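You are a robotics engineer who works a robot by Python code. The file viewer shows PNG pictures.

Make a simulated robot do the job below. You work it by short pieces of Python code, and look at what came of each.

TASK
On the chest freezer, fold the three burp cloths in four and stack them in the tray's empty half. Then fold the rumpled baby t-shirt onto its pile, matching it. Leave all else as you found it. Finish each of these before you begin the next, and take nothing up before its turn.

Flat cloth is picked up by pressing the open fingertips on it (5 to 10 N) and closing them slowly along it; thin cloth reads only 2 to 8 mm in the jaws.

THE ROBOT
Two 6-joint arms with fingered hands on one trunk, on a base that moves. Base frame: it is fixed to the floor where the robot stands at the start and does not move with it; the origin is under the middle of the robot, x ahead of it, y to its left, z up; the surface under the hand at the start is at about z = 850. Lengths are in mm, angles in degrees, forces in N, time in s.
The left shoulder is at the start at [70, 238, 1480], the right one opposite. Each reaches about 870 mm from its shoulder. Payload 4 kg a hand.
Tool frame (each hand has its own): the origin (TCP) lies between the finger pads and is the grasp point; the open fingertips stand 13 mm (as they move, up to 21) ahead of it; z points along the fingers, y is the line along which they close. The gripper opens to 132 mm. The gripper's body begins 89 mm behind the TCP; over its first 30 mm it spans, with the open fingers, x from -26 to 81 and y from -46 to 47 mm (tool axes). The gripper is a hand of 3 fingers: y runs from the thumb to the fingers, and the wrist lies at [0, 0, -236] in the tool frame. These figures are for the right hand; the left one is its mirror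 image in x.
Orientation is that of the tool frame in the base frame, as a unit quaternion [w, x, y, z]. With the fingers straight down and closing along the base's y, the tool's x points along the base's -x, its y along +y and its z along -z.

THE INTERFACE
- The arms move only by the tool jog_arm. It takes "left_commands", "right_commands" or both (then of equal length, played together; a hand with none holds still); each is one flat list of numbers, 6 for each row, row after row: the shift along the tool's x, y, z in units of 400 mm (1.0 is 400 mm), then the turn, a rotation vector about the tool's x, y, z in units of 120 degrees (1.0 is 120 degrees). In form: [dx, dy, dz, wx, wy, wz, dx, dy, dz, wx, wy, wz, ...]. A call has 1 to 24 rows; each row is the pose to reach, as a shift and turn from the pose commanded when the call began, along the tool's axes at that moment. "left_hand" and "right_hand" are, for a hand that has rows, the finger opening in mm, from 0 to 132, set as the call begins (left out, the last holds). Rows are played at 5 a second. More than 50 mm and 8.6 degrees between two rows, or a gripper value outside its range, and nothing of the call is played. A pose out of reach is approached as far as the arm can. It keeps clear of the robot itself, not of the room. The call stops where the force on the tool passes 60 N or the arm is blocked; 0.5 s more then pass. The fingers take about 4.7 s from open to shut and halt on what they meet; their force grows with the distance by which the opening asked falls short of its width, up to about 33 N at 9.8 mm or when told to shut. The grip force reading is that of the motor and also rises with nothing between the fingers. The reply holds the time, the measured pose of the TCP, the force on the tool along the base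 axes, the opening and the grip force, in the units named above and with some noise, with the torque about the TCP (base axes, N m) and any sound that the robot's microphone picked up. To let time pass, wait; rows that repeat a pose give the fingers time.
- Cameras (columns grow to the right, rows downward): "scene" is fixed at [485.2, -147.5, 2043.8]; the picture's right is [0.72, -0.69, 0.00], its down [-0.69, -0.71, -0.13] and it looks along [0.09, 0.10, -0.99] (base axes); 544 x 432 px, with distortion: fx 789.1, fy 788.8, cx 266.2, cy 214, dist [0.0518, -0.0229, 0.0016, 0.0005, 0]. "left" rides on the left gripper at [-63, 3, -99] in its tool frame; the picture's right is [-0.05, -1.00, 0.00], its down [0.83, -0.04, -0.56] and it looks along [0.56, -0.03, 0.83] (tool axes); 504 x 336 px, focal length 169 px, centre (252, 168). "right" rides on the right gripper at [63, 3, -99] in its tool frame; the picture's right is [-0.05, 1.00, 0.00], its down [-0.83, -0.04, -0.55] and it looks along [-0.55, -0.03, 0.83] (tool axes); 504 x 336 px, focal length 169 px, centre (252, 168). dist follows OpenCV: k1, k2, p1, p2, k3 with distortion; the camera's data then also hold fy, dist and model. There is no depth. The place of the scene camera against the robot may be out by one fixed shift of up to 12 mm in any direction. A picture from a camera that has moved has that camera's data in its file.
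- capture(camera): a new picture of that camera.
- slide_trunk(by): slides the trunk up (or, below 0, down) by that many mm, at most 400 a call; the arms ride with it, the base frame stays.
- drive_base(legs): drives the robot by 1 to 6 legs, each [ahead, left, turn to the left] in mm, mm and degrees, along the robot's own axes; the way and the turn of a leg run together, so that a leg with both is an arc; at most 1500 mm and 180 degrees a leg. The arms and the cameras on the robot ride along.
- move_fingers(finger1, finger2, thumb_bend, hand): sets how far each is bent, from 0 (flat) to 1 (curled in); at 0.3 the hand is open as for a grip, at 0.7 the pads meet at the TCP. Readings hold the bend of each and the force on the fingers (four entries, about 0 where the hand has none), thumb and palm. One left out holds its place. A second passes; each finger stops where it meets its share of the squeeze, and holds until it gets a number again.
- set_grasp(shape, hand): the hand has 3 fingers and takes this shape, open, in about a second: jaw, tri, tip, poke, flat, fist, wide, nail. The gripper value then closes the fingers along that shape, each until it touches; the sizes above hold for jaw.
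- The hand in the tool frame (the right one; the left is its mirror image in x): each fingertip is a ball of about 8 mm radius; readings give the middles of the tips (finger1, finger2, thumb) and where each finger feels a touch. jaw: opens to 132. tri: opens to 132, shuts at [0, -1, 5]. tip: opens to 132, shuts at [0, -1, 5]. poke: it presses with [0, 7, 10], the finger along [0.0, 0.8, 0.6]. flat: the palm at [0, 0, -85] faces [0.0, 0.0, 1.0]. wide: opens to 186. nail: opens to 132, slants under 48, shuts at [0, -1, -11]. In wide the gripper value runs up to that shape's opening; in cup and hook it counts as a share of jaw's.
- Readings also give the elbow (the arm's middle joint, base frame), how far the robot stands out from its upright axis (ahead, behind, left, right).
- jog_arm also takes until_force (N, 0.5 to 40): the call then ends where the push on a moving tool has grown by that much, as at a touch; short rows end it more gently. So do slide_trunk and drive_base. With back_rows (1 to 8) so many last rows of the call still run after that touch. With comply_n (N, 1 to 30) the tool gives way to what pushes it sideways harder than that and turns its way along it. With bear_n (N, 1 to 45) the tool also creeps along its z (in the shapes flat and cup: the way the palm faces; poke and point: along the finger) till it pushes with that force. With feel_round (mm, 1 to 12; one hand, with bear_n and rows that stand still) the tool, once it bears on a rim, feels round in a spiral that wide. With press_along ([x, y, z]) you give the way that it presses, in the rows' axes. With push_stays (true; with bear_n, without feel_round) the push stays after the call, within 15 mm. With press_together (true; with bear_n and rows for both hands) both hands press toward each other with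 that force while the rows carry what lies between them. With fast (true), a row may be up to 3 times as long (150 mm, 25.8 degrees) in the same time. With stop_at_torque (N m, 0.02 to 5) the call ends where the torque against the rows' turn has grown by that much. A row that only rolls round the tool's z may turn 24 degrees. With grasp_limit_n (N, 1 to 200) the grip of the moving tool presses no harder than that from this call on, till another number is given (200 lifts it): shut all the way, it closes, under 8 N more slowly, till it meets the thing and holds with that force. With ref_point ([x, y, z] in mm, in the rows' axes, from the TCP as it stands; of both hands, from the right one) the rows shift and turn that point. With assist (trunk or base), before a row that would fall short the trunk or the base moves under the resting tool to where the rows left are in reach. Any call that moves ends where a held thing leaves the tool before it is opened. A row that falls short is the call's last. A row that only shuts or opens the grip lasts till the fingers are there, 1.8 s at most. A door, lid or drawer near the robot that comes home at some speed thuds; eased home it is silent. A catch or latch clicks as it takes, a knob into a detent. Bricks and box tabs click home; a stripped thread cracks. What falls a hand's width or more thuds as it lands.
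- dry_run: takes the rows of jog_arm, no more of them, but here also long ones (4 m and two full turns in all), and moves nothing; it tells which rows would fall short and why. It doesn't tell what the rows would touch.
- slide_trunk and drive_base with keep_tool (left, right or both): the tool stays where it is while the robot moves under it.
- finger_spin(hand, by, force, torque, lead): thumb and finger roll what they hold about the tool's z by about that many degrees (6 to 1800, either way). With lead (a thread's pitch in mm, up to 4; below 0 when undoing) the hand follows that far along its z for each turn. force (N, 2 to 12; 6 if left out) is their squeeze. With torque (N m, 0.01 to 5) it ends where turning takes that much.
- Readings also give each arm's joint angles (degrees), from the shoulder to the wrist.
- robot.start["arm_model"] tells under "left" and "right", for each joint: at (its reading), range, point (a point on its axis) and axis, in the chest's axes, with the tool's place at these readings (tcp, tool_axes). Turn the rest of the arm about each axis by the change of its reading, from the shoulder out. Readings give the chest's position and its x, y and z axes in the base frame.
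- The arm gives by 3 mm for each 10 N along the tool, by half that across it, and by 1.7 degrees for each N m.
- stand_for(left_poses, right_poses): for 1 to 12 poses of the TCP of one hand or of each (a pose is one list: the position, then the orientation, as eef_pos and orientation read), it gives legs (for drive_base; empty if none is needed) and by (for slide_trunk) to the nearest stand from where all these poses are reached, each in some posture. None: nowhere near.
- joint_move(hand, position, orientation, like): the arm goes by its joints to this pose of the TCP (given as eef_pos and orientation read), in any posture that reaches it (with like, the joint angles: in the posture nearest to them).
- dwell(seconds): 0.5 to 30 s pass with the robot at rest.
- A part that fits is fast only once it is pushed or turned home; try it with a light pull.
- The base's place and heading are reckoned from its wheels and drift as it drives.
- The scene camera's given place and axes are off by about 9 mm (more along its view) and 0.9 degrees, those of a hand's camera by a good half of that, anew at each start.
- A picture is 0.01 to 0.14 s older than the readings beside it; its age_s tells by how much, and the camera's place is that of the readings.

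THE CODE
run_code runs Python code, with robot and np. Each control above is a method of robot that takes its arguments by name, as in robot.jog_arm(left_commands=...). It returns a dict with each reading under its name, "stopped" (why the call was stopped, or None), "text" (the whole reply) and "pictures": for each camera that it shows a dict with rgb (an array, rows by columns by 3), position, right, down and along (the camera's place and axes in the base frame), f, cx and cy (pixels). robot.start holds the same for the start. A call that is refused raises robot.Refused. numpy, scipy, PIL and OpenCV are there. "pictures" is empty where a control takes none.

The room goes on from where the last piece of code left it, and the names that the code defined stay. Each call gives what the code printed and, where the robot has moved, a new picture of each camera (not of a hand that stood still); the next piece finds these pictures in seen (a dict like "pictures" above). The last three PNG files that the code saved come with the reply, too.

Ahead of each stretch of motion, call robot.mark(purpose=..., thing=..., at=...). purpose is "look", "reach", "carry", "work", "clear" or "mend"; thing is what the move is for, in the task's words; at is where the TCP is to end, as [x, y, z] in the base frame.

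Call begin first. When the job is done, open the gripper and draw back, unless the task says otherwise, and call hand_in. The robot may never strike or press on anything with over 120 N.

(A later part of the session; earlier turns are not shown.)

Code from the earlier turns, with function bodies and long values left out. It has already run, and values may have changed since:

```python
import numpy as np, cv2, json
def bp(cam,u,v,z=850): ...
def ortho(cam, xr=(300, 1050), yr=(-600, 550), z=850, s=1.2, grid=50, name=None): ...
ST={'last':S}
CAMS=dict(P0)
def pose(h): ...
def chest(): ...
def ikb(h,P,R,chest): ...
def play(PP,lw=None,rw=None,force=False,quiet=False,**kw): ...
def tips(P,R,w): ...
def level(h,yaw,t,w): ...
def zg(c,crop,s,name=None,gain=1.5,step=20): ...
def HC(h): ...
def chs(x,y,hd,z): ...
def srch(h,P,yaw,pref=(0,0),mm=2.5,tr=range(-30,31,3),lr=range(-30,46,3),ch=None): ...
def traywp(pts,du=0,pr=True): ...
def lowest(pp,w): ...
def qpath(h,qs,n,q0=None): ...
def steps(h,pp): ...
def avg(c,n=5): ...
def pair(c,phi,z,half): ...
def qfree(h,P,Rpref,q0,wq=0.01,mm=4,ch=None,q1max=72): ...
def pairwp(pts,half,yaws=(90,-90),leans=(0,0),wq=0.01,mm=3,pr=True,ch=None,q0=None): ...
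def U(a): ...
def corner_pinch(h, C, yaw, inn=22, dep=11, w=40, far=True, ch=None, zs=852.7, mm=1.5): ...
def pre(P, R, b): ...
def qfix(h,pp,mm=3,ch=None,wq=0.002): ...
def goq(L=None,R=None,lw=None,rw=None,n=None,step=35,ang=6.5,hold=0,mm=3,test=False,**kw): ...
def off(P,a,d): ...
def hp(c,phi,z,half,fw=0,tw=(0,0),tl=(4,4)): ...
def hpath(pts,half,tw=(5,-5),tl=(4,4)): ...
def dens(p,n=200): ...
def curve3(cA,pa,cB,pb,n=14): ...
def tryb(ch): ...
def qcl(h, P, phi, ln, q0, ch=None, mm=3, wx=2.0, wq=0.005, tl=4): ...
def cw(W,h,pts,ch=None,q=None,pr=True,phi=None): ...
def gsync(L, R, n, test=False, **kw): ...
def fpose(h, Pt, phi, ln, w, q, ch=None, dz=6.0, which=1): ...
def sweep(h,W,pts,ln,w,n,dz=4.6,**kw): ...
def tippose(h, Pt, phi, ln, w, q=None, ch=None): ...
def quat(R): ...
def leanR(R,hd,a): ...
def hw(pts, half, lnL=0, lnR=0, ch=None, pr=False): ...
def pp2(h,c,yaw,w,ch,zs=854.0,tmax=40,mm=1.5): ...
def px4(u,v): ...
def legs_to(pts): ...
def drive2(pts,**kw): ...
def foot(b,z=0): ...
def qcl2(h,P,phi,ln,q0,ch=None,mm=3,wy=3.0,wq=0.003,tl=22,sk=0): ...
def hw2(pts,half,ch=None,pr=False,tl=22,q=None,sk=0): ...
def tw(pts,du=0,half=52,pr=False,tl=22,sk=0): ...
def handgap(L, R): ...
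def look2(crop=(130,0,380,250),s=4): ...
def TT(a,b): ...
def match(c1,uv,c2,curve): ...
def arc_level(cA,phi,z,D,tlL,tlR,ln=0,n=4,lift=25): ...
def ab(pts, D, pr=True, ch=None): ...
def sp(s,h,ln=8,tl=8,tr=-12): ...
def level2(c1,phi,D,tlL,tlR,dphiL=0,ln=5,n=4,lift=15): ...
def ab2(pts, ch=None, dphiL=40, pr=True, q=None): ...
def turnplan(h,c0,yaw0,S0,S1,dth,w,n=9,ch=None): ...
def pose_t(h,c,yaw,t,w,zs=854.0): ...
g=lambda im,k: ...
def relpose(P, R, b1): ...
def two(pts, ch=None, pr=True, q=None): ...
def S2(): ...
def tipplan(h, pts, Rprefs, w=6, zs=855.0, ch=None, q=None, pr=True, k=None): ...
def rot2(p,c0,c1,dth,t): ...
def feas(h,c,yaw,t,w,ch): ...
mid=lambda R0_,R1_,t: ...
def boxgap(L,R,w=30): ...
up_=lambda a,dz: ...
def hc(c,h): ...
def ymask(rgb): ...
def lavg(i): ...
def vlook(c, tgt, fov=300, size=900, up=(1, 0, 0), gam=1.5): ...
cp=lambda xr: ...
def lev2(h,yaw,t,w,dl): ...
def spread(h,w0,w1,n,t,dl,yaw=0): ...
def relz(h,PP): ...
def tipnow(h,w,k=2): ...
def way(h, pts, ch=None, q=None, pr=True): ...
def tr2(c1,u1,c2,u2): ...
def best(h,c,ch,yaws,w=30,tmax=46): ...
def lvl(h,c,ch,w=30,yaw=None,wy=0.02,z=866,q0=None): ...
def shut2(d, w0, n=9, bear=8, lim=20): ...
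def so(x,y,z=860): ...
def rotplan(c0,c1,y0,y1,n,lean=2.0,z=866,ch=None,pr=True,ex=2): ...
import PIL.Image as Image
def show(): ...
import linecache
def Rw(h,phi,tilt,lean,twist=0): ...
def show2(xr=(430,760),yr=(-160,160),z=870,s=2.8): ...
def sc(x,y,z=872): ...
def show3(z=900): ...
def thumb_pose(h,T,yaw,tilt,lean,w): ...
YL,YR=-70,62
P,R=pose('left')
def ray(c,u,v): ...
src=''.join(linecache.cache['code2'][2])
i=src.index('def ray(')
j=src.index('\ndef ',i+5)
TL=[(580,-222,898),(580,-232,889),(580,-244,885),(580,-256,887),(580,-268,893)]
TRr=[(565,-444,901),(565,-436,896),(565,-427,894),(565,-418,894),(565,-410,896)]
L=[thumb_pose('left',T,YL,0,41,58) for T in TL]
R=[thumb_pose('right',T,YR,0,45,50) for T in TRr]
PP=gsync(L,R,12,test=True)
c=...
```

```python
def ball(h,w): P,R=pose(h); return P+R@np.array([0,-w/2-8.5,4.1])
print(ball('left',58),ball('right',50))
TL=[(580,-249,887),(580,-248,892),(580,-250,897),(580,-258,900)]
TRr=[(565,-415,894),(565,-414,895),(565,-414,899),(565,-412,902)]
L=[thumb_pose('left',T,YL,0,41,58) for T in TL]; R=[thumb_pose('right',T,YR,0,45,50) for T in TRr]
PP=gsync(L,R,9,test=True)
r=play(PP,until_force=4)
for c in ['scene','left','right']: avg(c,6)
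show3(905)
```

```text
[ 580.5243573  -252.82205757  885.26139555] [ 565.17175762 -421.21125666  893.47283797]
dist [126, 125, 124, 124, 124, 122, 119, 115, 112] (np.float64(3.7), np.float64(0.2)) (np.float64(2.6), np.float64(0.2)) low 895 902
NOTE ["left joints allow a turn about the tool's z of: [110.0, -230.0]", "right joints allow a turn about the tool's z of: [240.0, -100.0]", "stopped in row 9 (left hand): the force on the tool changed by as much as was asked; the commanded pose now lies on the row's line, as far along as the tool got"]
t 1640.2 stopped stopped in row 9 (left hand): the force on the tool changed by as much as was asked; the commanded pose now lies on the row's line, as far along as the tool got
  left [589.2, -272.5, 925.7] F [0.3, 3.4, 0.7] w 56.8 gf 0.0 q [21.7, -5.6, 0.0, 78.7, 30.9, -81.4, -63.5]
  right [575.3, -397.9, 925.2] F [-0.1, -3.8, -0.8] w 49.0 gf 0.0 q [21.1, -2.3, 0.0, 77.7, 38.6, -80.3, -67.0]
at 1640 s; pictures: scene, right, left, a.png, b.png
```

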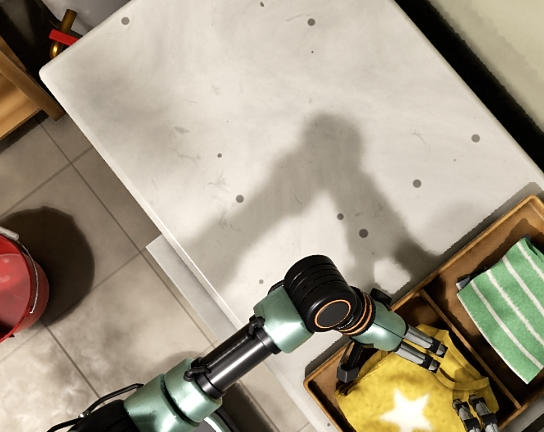

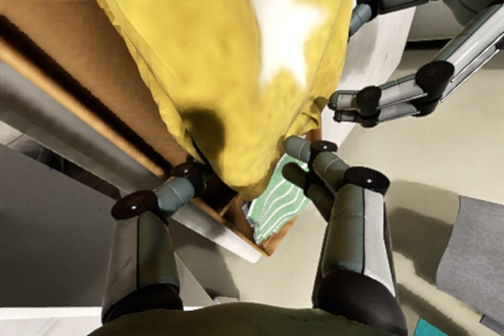

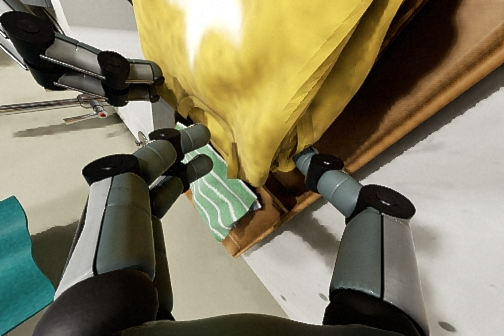

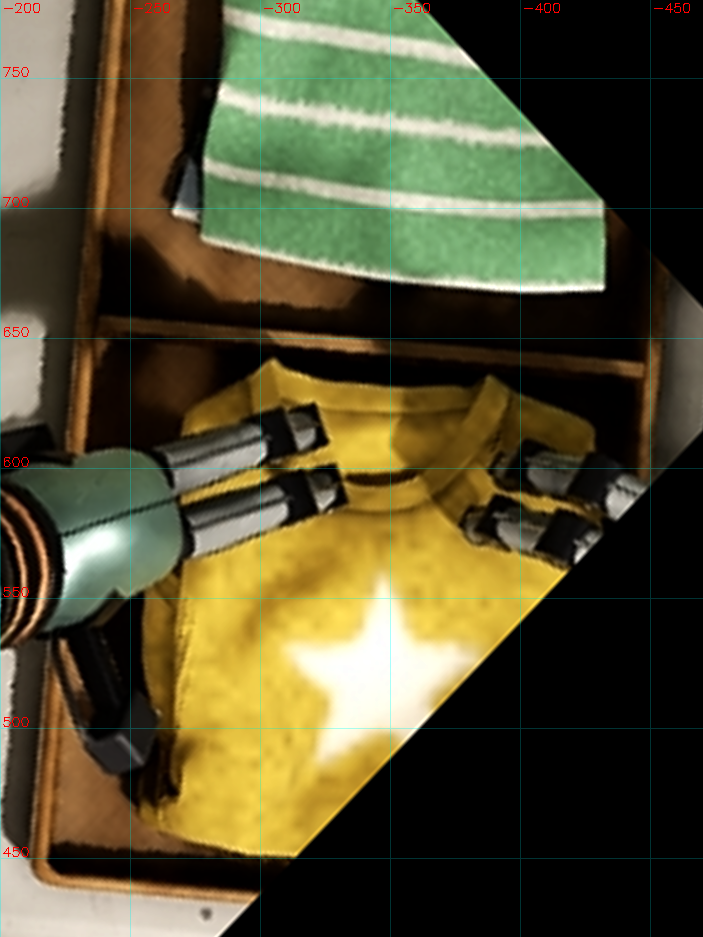

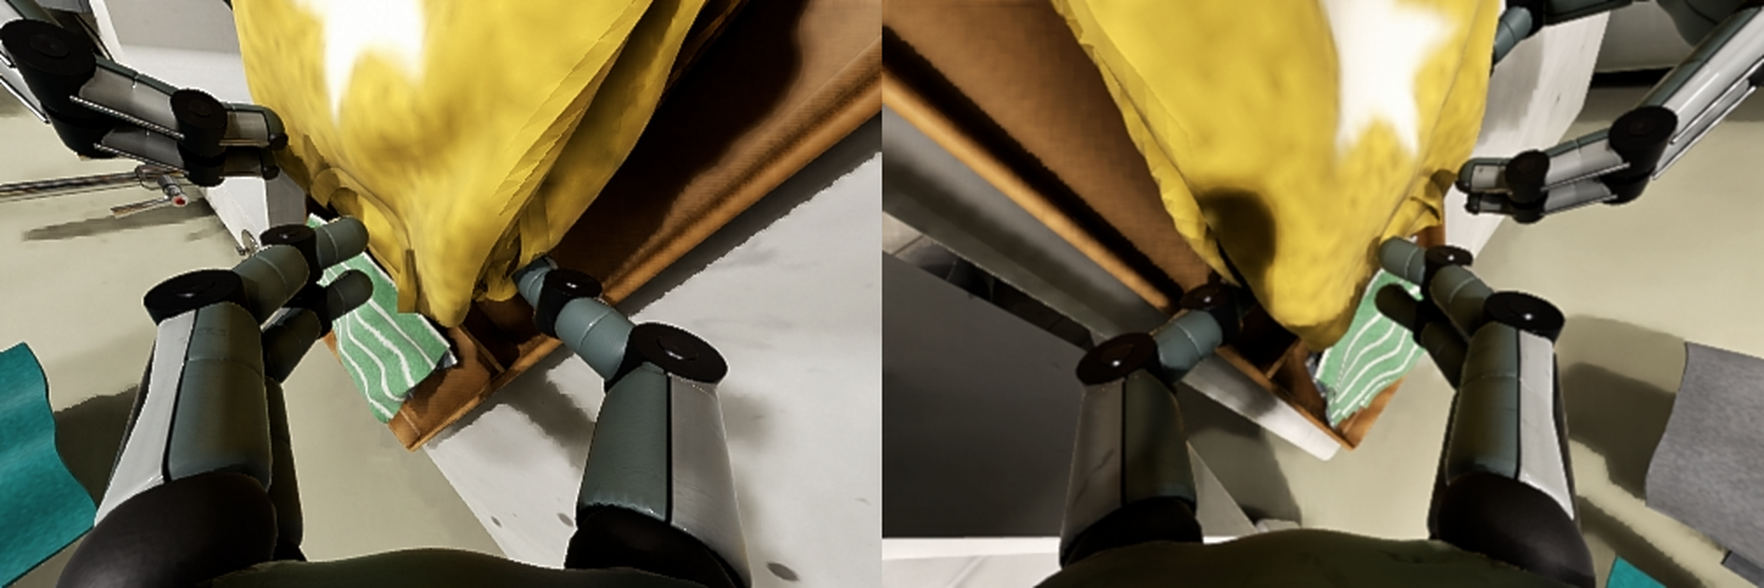

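```python
bl,br=ball('left',58),ball('right',50); print(bl,br)
TL=[bl+[0,3,-6],bl+[0,5,-10],bl+[0,12,-8],bl+[0,24,2]]
TRr=[br+[0,2,-3],br+[0,3,-5],br+[0,-4,-5],br+[0,-18,2]]
L=[thumb_pose('left',T,YL,0,41,58) for T in TL]; R=[thumb_pose('right',T,YR,0,45,50) for T in TRr]
PP=gsync(L,R,9,test=True)
r=play(PP)
for c in ['scene','left','right']: avg(c,6)
show3(905)
```

```text
[ 580.68611183 -248.18058438  898.14750951] [ 565.42690314 -416.38911225  898.74750132]
dist [127, 127, 128, 134, 144, 152, 159, 165, 168] (np.float64(5.0), np.float64(0.3)) (np.float64(5.4), np.float64(0.2)) low 898 902
NOTE ["left joints allow a turn about the tool's z of: [110.0, -230.0]", "right joints allow a turn about the tool's z of: [240.0, -100.0]"]
t 1642.4 stopped None
  left [588.7, -250.0, 928.5] F [0.2, -0.5, 0.8] w 57.4 gf 0.0 q [21.1, -2.3, 0.0, 80.1, 34.8, -82.2, -62.4]
  right [575.2, -414.7, 927.5] F [0.4, 0.6, -0.7] w 49.8 gf 0.0 q [21.3, 0.3, 0.0, 77.5, 42.0, -80.4, -67.5]
at 1642 s; pictures: scene, right, left, a.png, b.png
```

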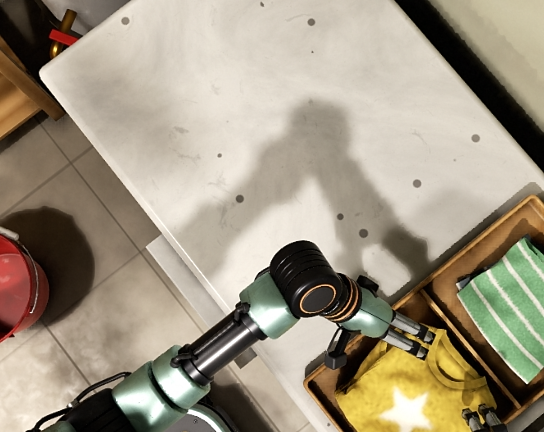

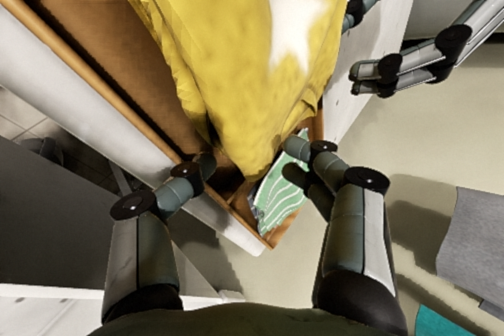

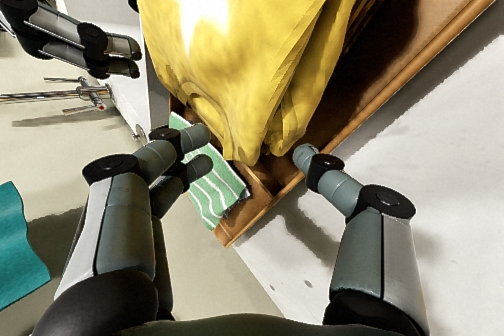

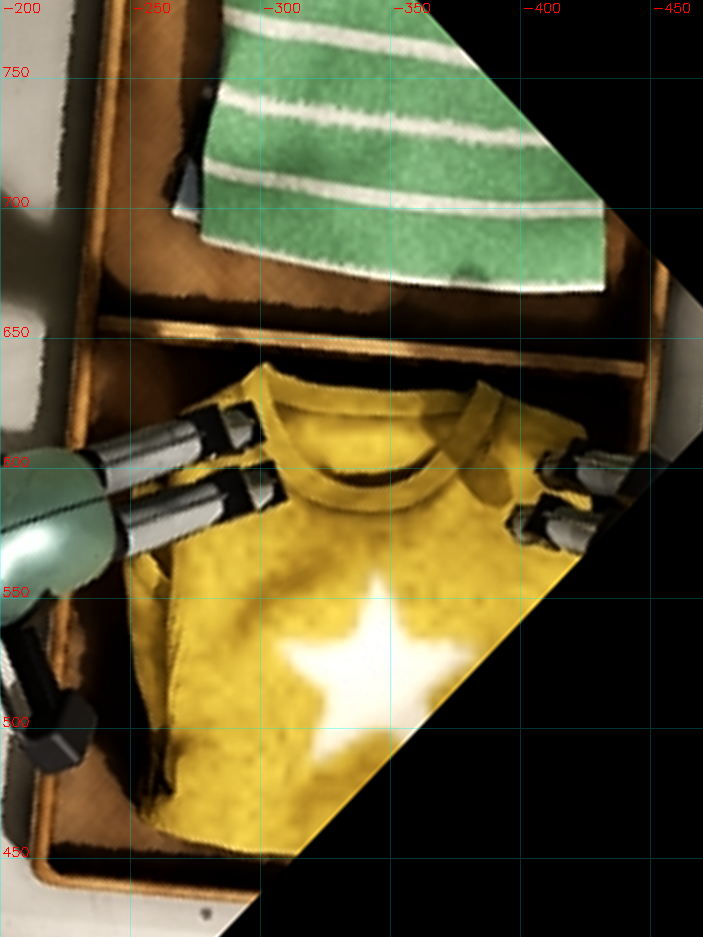

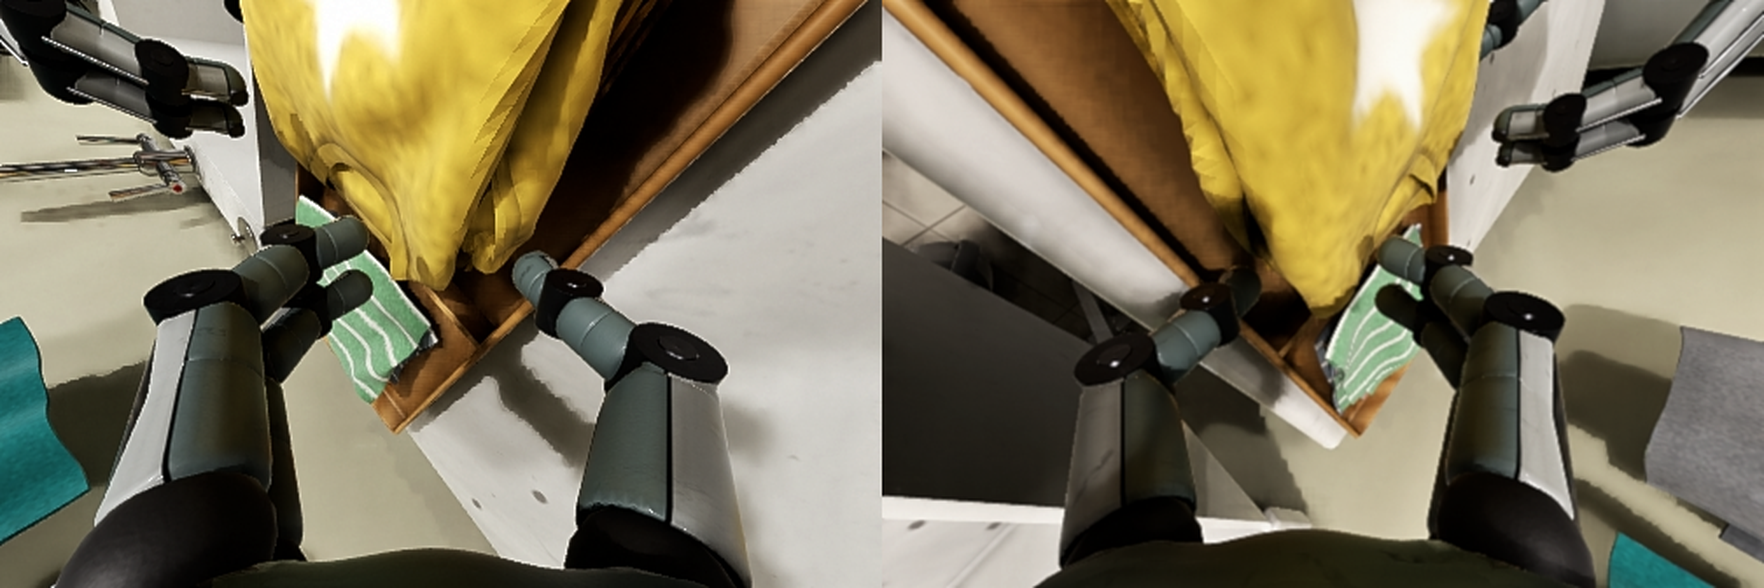

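```python
for c in ['left','right']: avg(c,12)
a=g(zg(CAMS['left'],(220,0,380,190),5,gain=1.0,step=20),0.7); b=g(zg(CAMS['right'],(130,0,290,190),5,gain=1.0,step=20),0.7)
Image.fromarray(np.hstack([a,b])).save('a.png')
```

```text
at 1642 s; pictures: a.png
```

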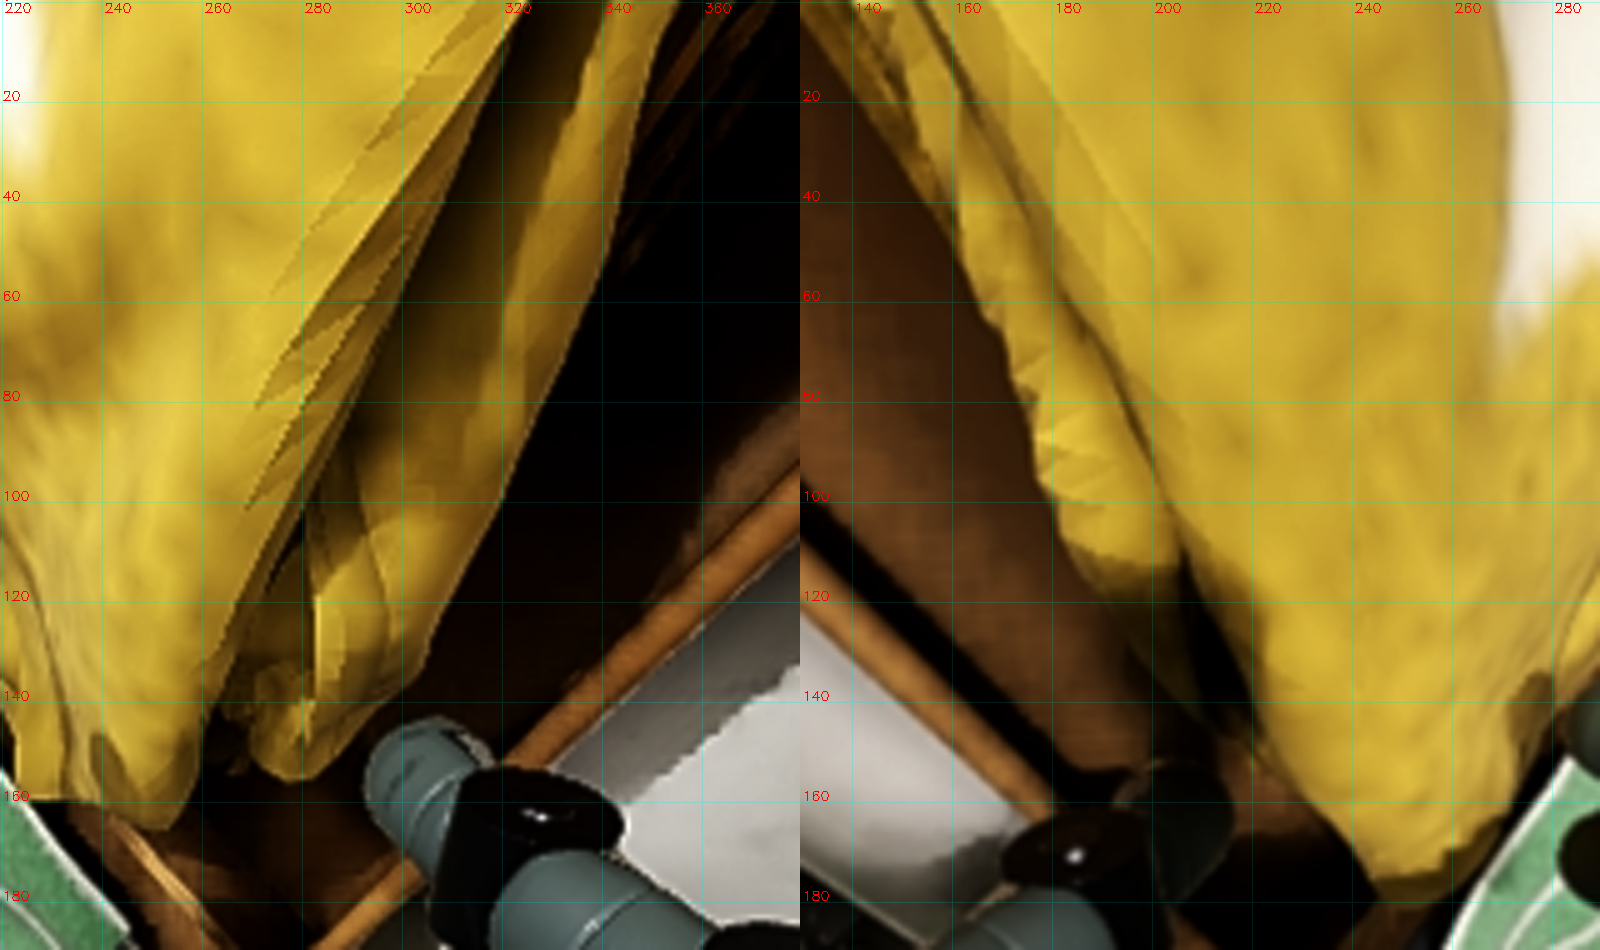

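```python
c=HC('left'); print(c['position'])
avg('scene',10)
im=ortho(S2(),(450,650),(-300,-220),z=900,s=5,grid=10); Image.fromarray(g(im,0.7)).save('a.png')
def onplane(uv,y):
    d=ray(c,*uv); t=(y-c['position'][1])/d[1]; return (c['position']+t*d).round(1)
print('top half edge');
for uv in [(322,0),(308,42),(290,85),(275,112),(262,140),(255,163)]: print(uv,[onplane(uv,y).tolist() for y in (-255,-259)])
print('hem fold')
for uv in [(353,0),(341,50),(322,95),(304,134),(280,155)]: print(uv,[onplane(uv,y).tolist() for y in (-240,-245,-250)])
```

```text
[ 508.1 -212.7 1006.3]
top half edge
(322, 0) [[504.7, -255.0, 925.3], [504.4, -259.0, 917.7]]
(308, 42) [[518.2, -255.0, 920.8], [519.1, -259.0, 912.7]]
(290, 85) [[538.3, -255.0, 918.2], [541.1, -259.0, 909.9]]
(275, 112) [[554.8, -255.0, 920.6], [559.2, -259.0, 912.5]]
(262, 140) [[577.7, -255.0, 920.2], [584.3, -259.0, 912.0]]
(255, 163) [[606.5, -255.0, 913.4], [615.8, -259.0, 904.6]]
hem fold
(353, 0) [[502.5, -240.0, 935.9], [501.5, -245.0, 923.1], [500.4, -250.0, 910.2]]
(341, 50) [[515.1, -240.0, 920.5], [516.4, -245.0, 904.8], [517.7, -250.0, 889.1]]
(322, 95) [[536.6, -240.0, 907.5], [541.9, -245.0, 889.4], [547.1, -250.0, 871.3]]
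(304, 134) [[570.6, -240.0, 890.3], [582.1, -245.0, 869.1], [593.5, -250.0, 847.9]]
(280, 155) [[581.6, -240.0, 914.3], [595.1, -245.0, 897.5], [608.6, -250.0, 880.7]]
at 1642 s; pictures: a.png
```

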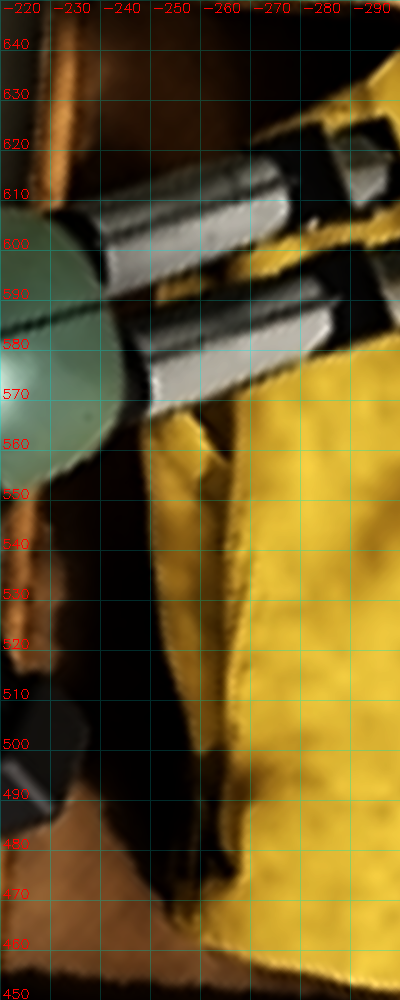

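```python
TL=[(562,-232,906),(550,-243,908),(550,-253,908),(550,-264,908)]
TRr=[(560,-436,904),(554,-433,905),(552,-427,905),(552,-421,905)]
L=[thumb_pose('left',T,YL,0,43,58) for T in TL]; R=[thumb_pose('right',T,YR,0,45,50) for T in TRr]
print([round(ikb('left',*thumb_pose('left',(550,y,905),YL,0,43,58),chest())[0],1) for y in (-264,-275,-285)])
PP=gsync(L,R,9,test=True)
r=play(PP,until_force=3)
for c in ['scene','left','right']: avg(c,6)
show3(915)
```

```text
[2.0, 0.4, -1.0]
dist [166, 165, 164, 160, 153, 143, 131, 122, 116] (np.float64(8.7), np.float64(1.8)) (np.float64(4.7), np.float64(0.2)) low 912 910
NOTE ["left joints allow a turn about the tool's z of: [110.0, -230.0]", "right joints allow a turn about the tool's z of: [230.0, -100.0]", "stopped in row 9 (left hand): the force on the tool changed by as much as was asked; the commanded pose now lies on the row's line, as far along as the tool got"]
t 1645.6 stopped stopped in row 9 (left hand): the force on the tool changed by as much as was asked; the commanded pose now lies on the row's line, as far along as the tool got
  left [558.0, -283.9, 936.6] F [0.2, 0.5, 1.7] w 58.0 gf 0.1 q [16.1, -7.0, 0.0, 86.9, 32.3, -83.3, -62.7]
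  right [561.9, -403.5, 932.3] F [0.2, -0.5, -0.1] w 50.4 gf 0.1 q [18.8, -1.1, 0.0, 82.0, 40.3, -81.8, -66.0]
at 1646 s; pictures: scene, right, left, a.png, b.png
```

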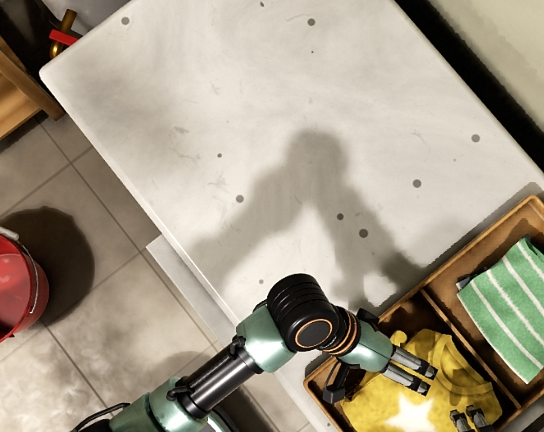

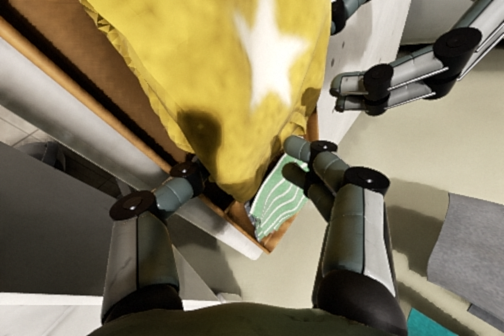

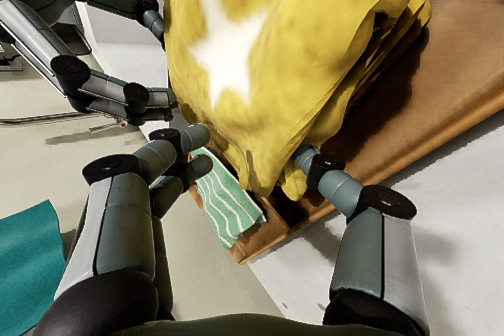

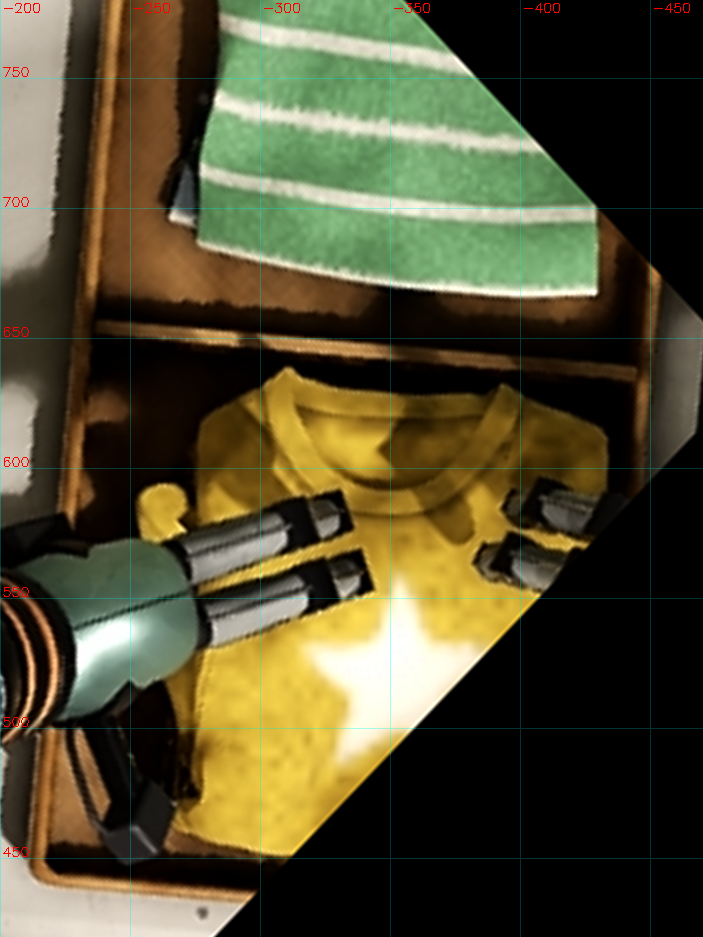

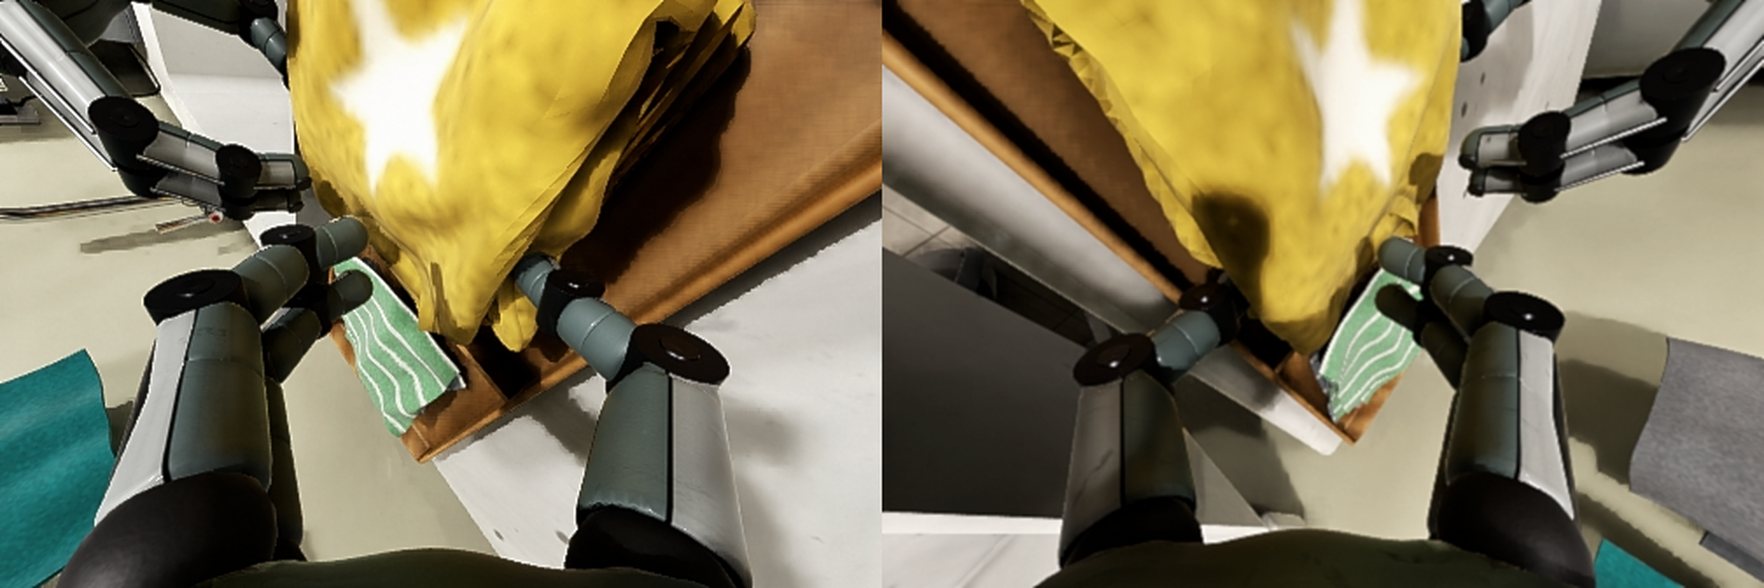

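```python
robot.mark(purpose='mend',thing="the shirt's pile: push it back 1 cm, and roll the hem's left flap in",at=[558,-297,940])
bl,br=ball('left',58),ball('right',50); print(bl,br)
TL=[(550,-260,911),(550,-262,913),(550,-267,913)]
TRr=[(552,-422,904),(552,-420,903),(552,-417,903)]
L=[thumb_pose('left',T,YL,4,43,58) for T in TL]; R=[thumb_pose('right',T,YR,0,45,50) for T in TRr]
print([round(ikb('left',*thumb_pose('left',(550,y,910),YL,4,43,58),chest())[0],1) for y in (-264,-275,-285)])
PP=gsync(L,R,5,test=True)
r=play(PP,until_force=3)
for c in ['scene','left','right']: avg(c,6)
show3(915)
print(ball('left',58),ball('right',50))
```

```text
[ 549.72937104 -261.03034982  907.76190372] [ 552.16505683 -421.68835701  905.5890556 ]
[3.5, 1.9, 0.6]
dist [121, 120, 116, 112, 109] (np.float64(2.6), np.float64(1.7)) (np.float64(2.2), np.float64(0.2)) low 920 911
NOTE ["left joints allow a turn about the tool's z of: [110.0, -230.0]", "right joints allow a turn about the tool's z of: [230.0, -100.0]"]
t 1647.3 stopped None
  left [559.0, -291.2, 941.5] F [0.3, -0.5, 0.9] w 57.4 gf 0.1 q [18.6, -7.3, 0.0, 84.4, 33.1, -85.8, -62.3]
  right [561.6, -399.3, 929.0] F [0.2, -0.2, 0.3] w 50.4 gf 0.1 q [18.8, -2.0, 0.0, 81.6, 39.0, -81.8, -65.9]
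[ 550.33018084 -268.27007087  912.82749425] [ 551.67444852 -417.73420908  902.52882014]
at 1647 s; pictures: scene, right, left, a.png, b.png
```

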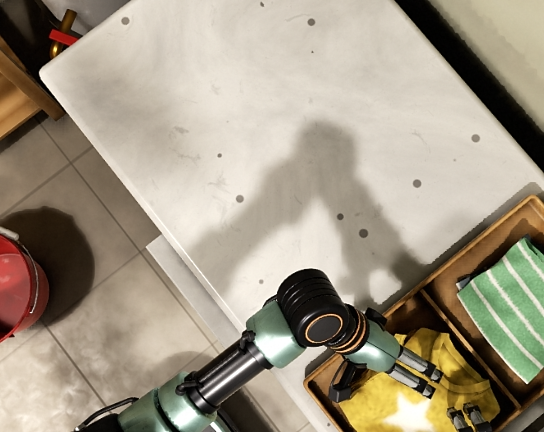

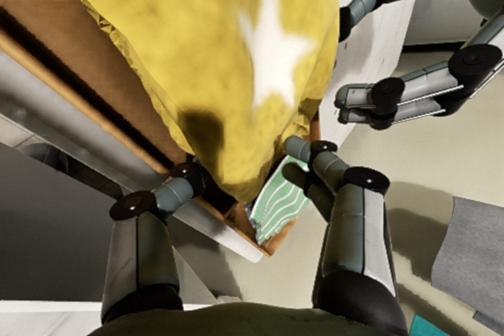

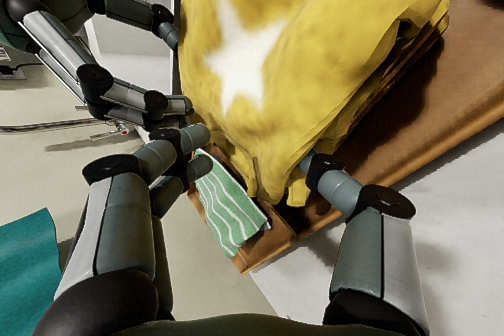

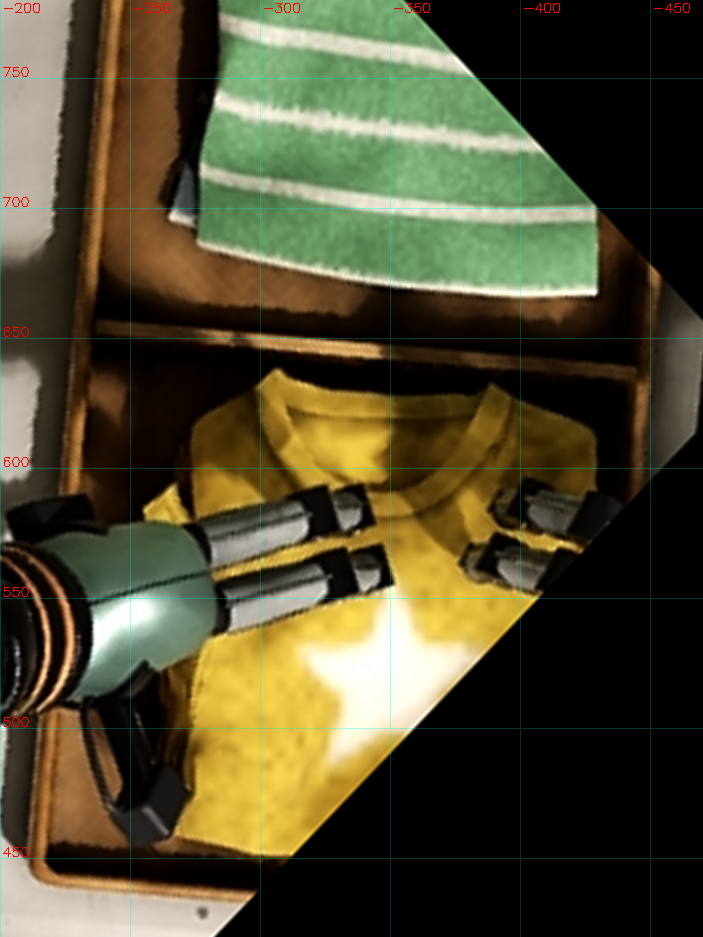

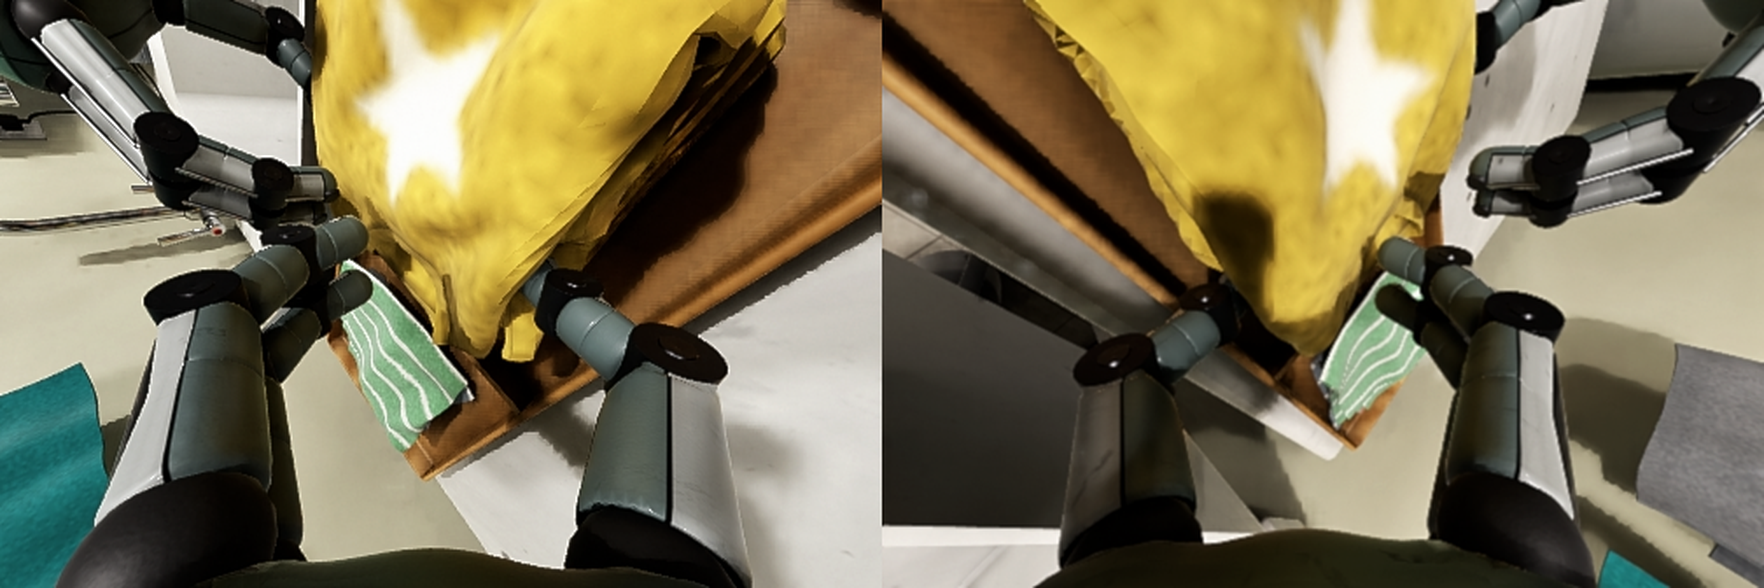

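```python
TL=[(550,-269,910.5),(550,-274,910),(550,-281,910)]
TRr=[(552,-417,902),(552,-414.5,902),(552,-412,902)]
L=[thumb_pose('left',T,YL,8,43,58) for T in TL]; R=[thumb_pose('right',T,YR,0,45,50) for T in TRr]
print([round(ikb('left',*L[i],chest())[0],1) for i in range(3)],tips(*L[-1],58).round(),tips(*R[-1],50).round())
PP=gsync(L,R,7,test=True)
r=play(PP,until_force=5)
for c in ['scene','left','right']: avg(c,6)
show3(915)
print(ball('left',58),ball('right',50))
```

```text
[4.7, 4.0, 3.1] [[ 580. -330.  959.]
 [ 558. -336.  962.]
 [ 550. -281.  910.]] [[ 564. -364.  949.]
 [ 585. -375.  949.]
 [ 552. -412.  902.]]
dist [108, 106, 102, 98, 95, 92, 90] (np.float64(2.8), np.float64(2.4)) (np.float64(1.3), np.float64(0.2)) low 920 910
NOTE ["left joints allow a turn about the tool's z of: [100.0, -230.0]", "right joints allow a turn about the tool's z of: [230.0, -100.0]"]
t 1649.2 stopped None
  left [558.9, -303.2, 938.7] F [0.3, 0.3, 1.4] w 58.1 gf 0.0 q [21.9, -7.8, 0.0, 79.1, 34.2, -87.8, -63.2]
  right [561.6, -393.7, 929.0] F [0.5, -0.4, 0.0] w 49.4 gf 0.0 q [18.3, -2.8, 0.0, 82.1, 38.3, -81.2, -66.3]
[ 549.9659421  -280.09010867  910.25398917] [ 551.97712332 -412.08690677  902.38455516]
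at 1649 s; pictures: scene, right, left, a.png, b.png
```

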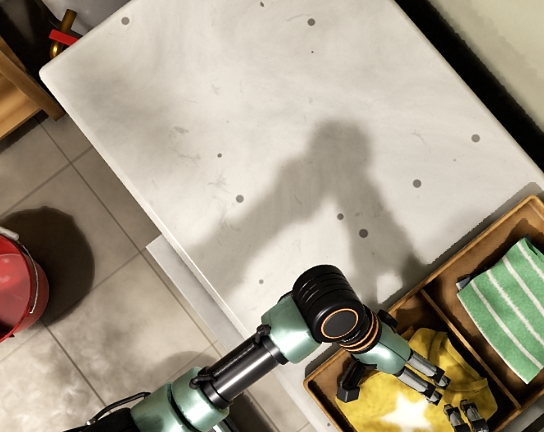

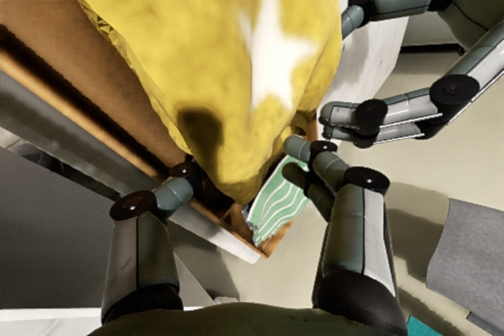

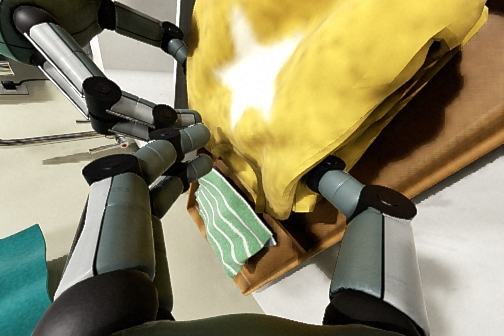

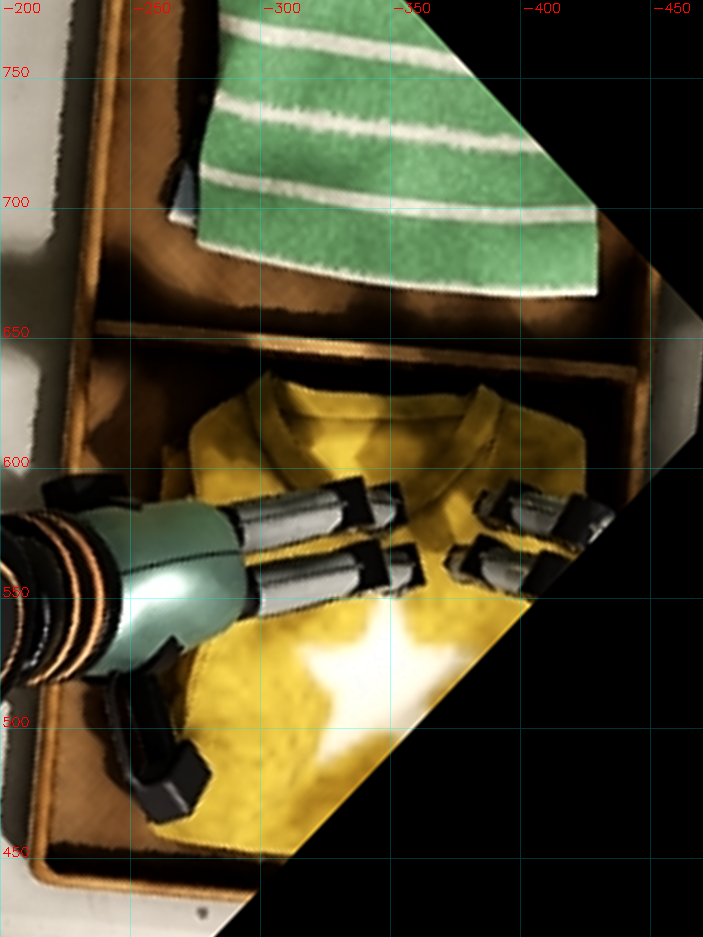

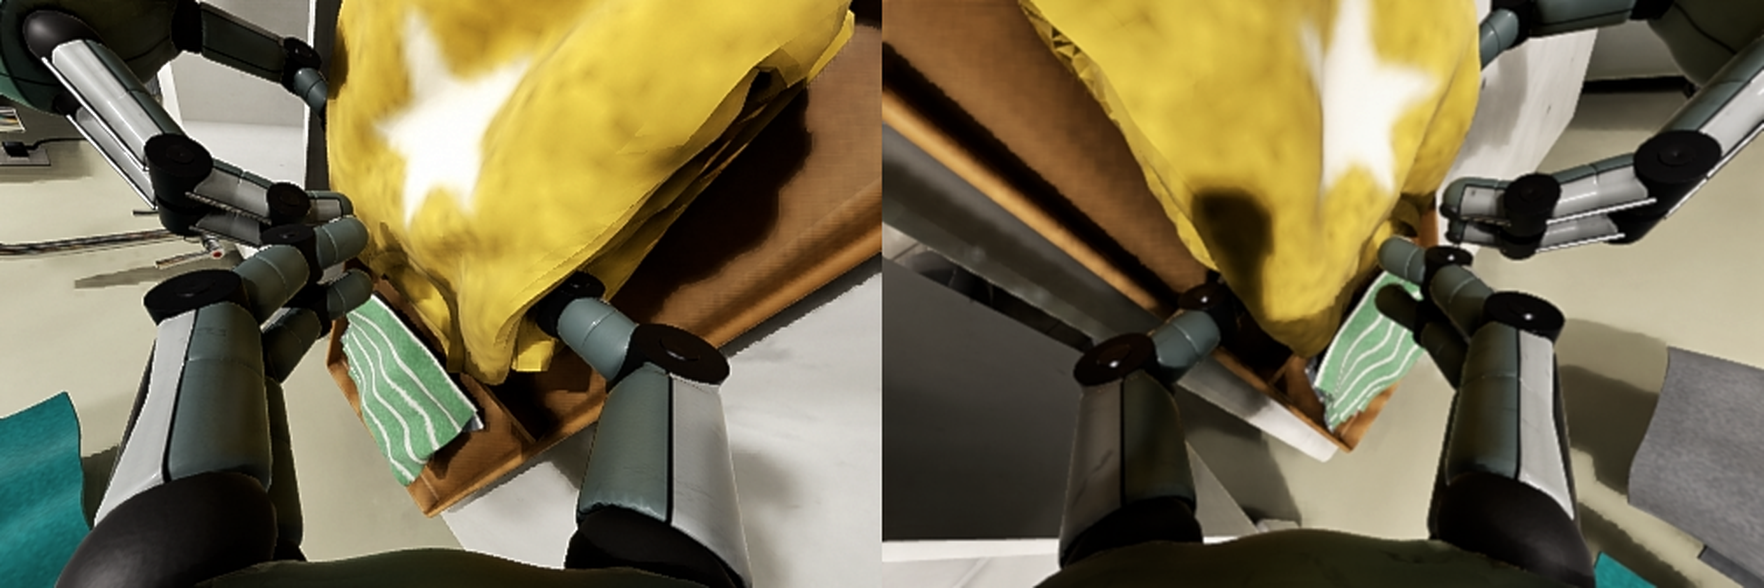

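```python
avg('left',10);avg('scene',10)
a=g(zg(CAMS['left'],(240,100,400,240),6,gain=1.0,step=20),0.7)
im=g(ortho(S2(),(450,650),(-300,-220),z=905,s=4.2,grid=10),0.6)
Image.fromarray(np.hstack([a,im[:840]])).save('a.png')
c=HC('left'); print(c['position'])
for uv in [(308,211),(316,198),(358,152),(288,212)]:
    print(uv,[bp(c,*uv,z).round(1).tolist() for z in (890,900,910)])
```

```text
[ 488.5 -253.5 1019.9]
(308, 211) [[604.2, -256.1, 890.0], [595.3, -255.9, 900.0], [586.4, -255.7, 910.0]]
(316, 198) [[586.4, -258.2, 890.0], [578.8, -257.8, 900.0], [571.3, -257.5, 910.0]]
(358, 152) [[532.7, -256.9, 890.0], [529.3, -256.7, 900.0], [525.9, -256.4, 910.0]]
(288, 212) [[624.1, -270.0, 890.0], [613.7, -268.7, 900.0], [603.2, -267.4, 910.0]]
at 1649 s; pictures: a.png
```

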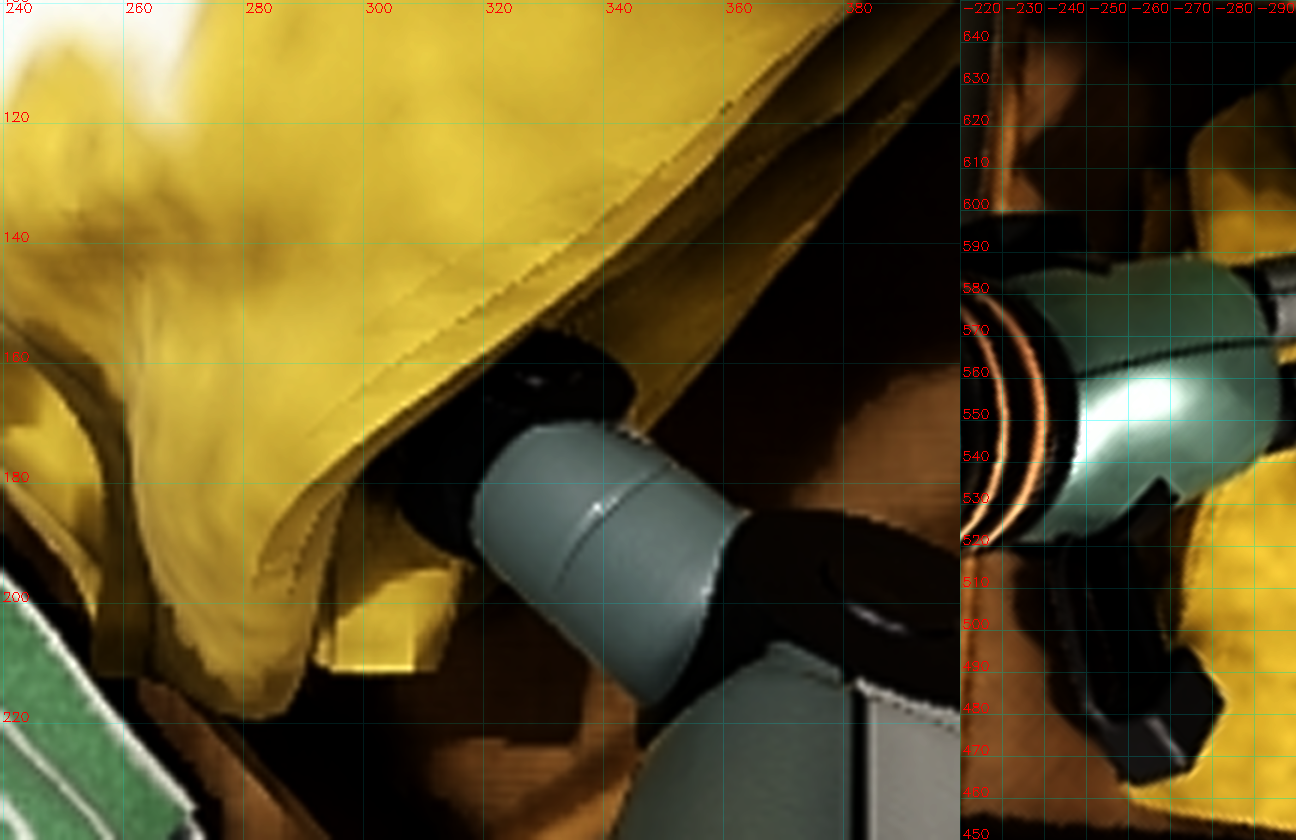

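```python
robot.mark(purpose='clear',thing="baby t-shirt, on its pile",at=[530,-205,1010])
TL=[(550,-280,916),(549,-268,917),(547,-250,918),(545,-232,922)]
TRr=[(552,-417,903),(552,-425,905),(551,-434,909),(550,-444,916)]
L=[thumb_pose('left',T,YL,t,43,58) for T,t in zip(TL,(8,6,3,0))]; R=[thumb_pose('right',T,YR,0,45,50) for T in TRr]
PP=gsync(L,R,9,test=True)
r=play(PP,quiet=True)
wl=way('left',[((545,-222,985),-40,10,35),((535,-205,1030),-6,20,24)])
wr=way('right',[((545,-445,985),32,10,35),((525,-455,1030),-2,20,24)])
r=goq(wl,wr,step=30)
for c in ['scene','left','right']: avg(c,10)
show3(915)
ims=[g(ortho(c,(430,670),(-455,-215),z=912,s=2.6,grid=20),0.75) for c in (HC('left'),HC('right'),S2())]
Image.fromarray(np.hstack(ims)).save('c.png')
```

```text
dist [95, 101, 114, 125, 136, 147, 157, 165, 171] (np.float64(8.1), np.float64(1.3)) (np.float64(4.5), np.float64(0.3)) low 925 911
l [ 545. -222.  985.] [13, -5, 0, 104, 23, -93, -32] 0 [ 0.32 -0.5  -0.8 ]
l [ 535. -205. 1030.] [15, -6, 0, 111, 18, -103, 2] 3 [ 0.33 -0.43 -0.84]
r [ 545. -445.  985.] [17, -1, 0, 98, 28, -92, -34] 0 [ 0.39  0.45 -0.8 ]
r [ 525. -455. 1030.] [18, -5, 0, 109, 17, -103, 0] 0 [ 0.39  0.33 -0.86]
NOTE ["left joints allow a turn about the tool's z of: [170.0, -170.0]", "right joints allow a turn about the tool's z of: [170.0, -170.0]"]
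t 1654.1 stopped None
  left [534.9, -205.2, 1030.3] F [0.3, -0.3, 0.8] w 58.0 gf 0.1 q [15.0, -6.4, 0.0, 112.3, 17.2, -103.6, 2.3]
  right [525.6, -454.5, 1031.0] F [-0.6, 0.3, -1.1] w 50.7 gf 0.1 q [17.7, -5.4, 0.0, 109.5, 16.3, -103.9, -0.3]
at 1654 s; pictures: scene, right, left, a.png, b.png, c.png
```

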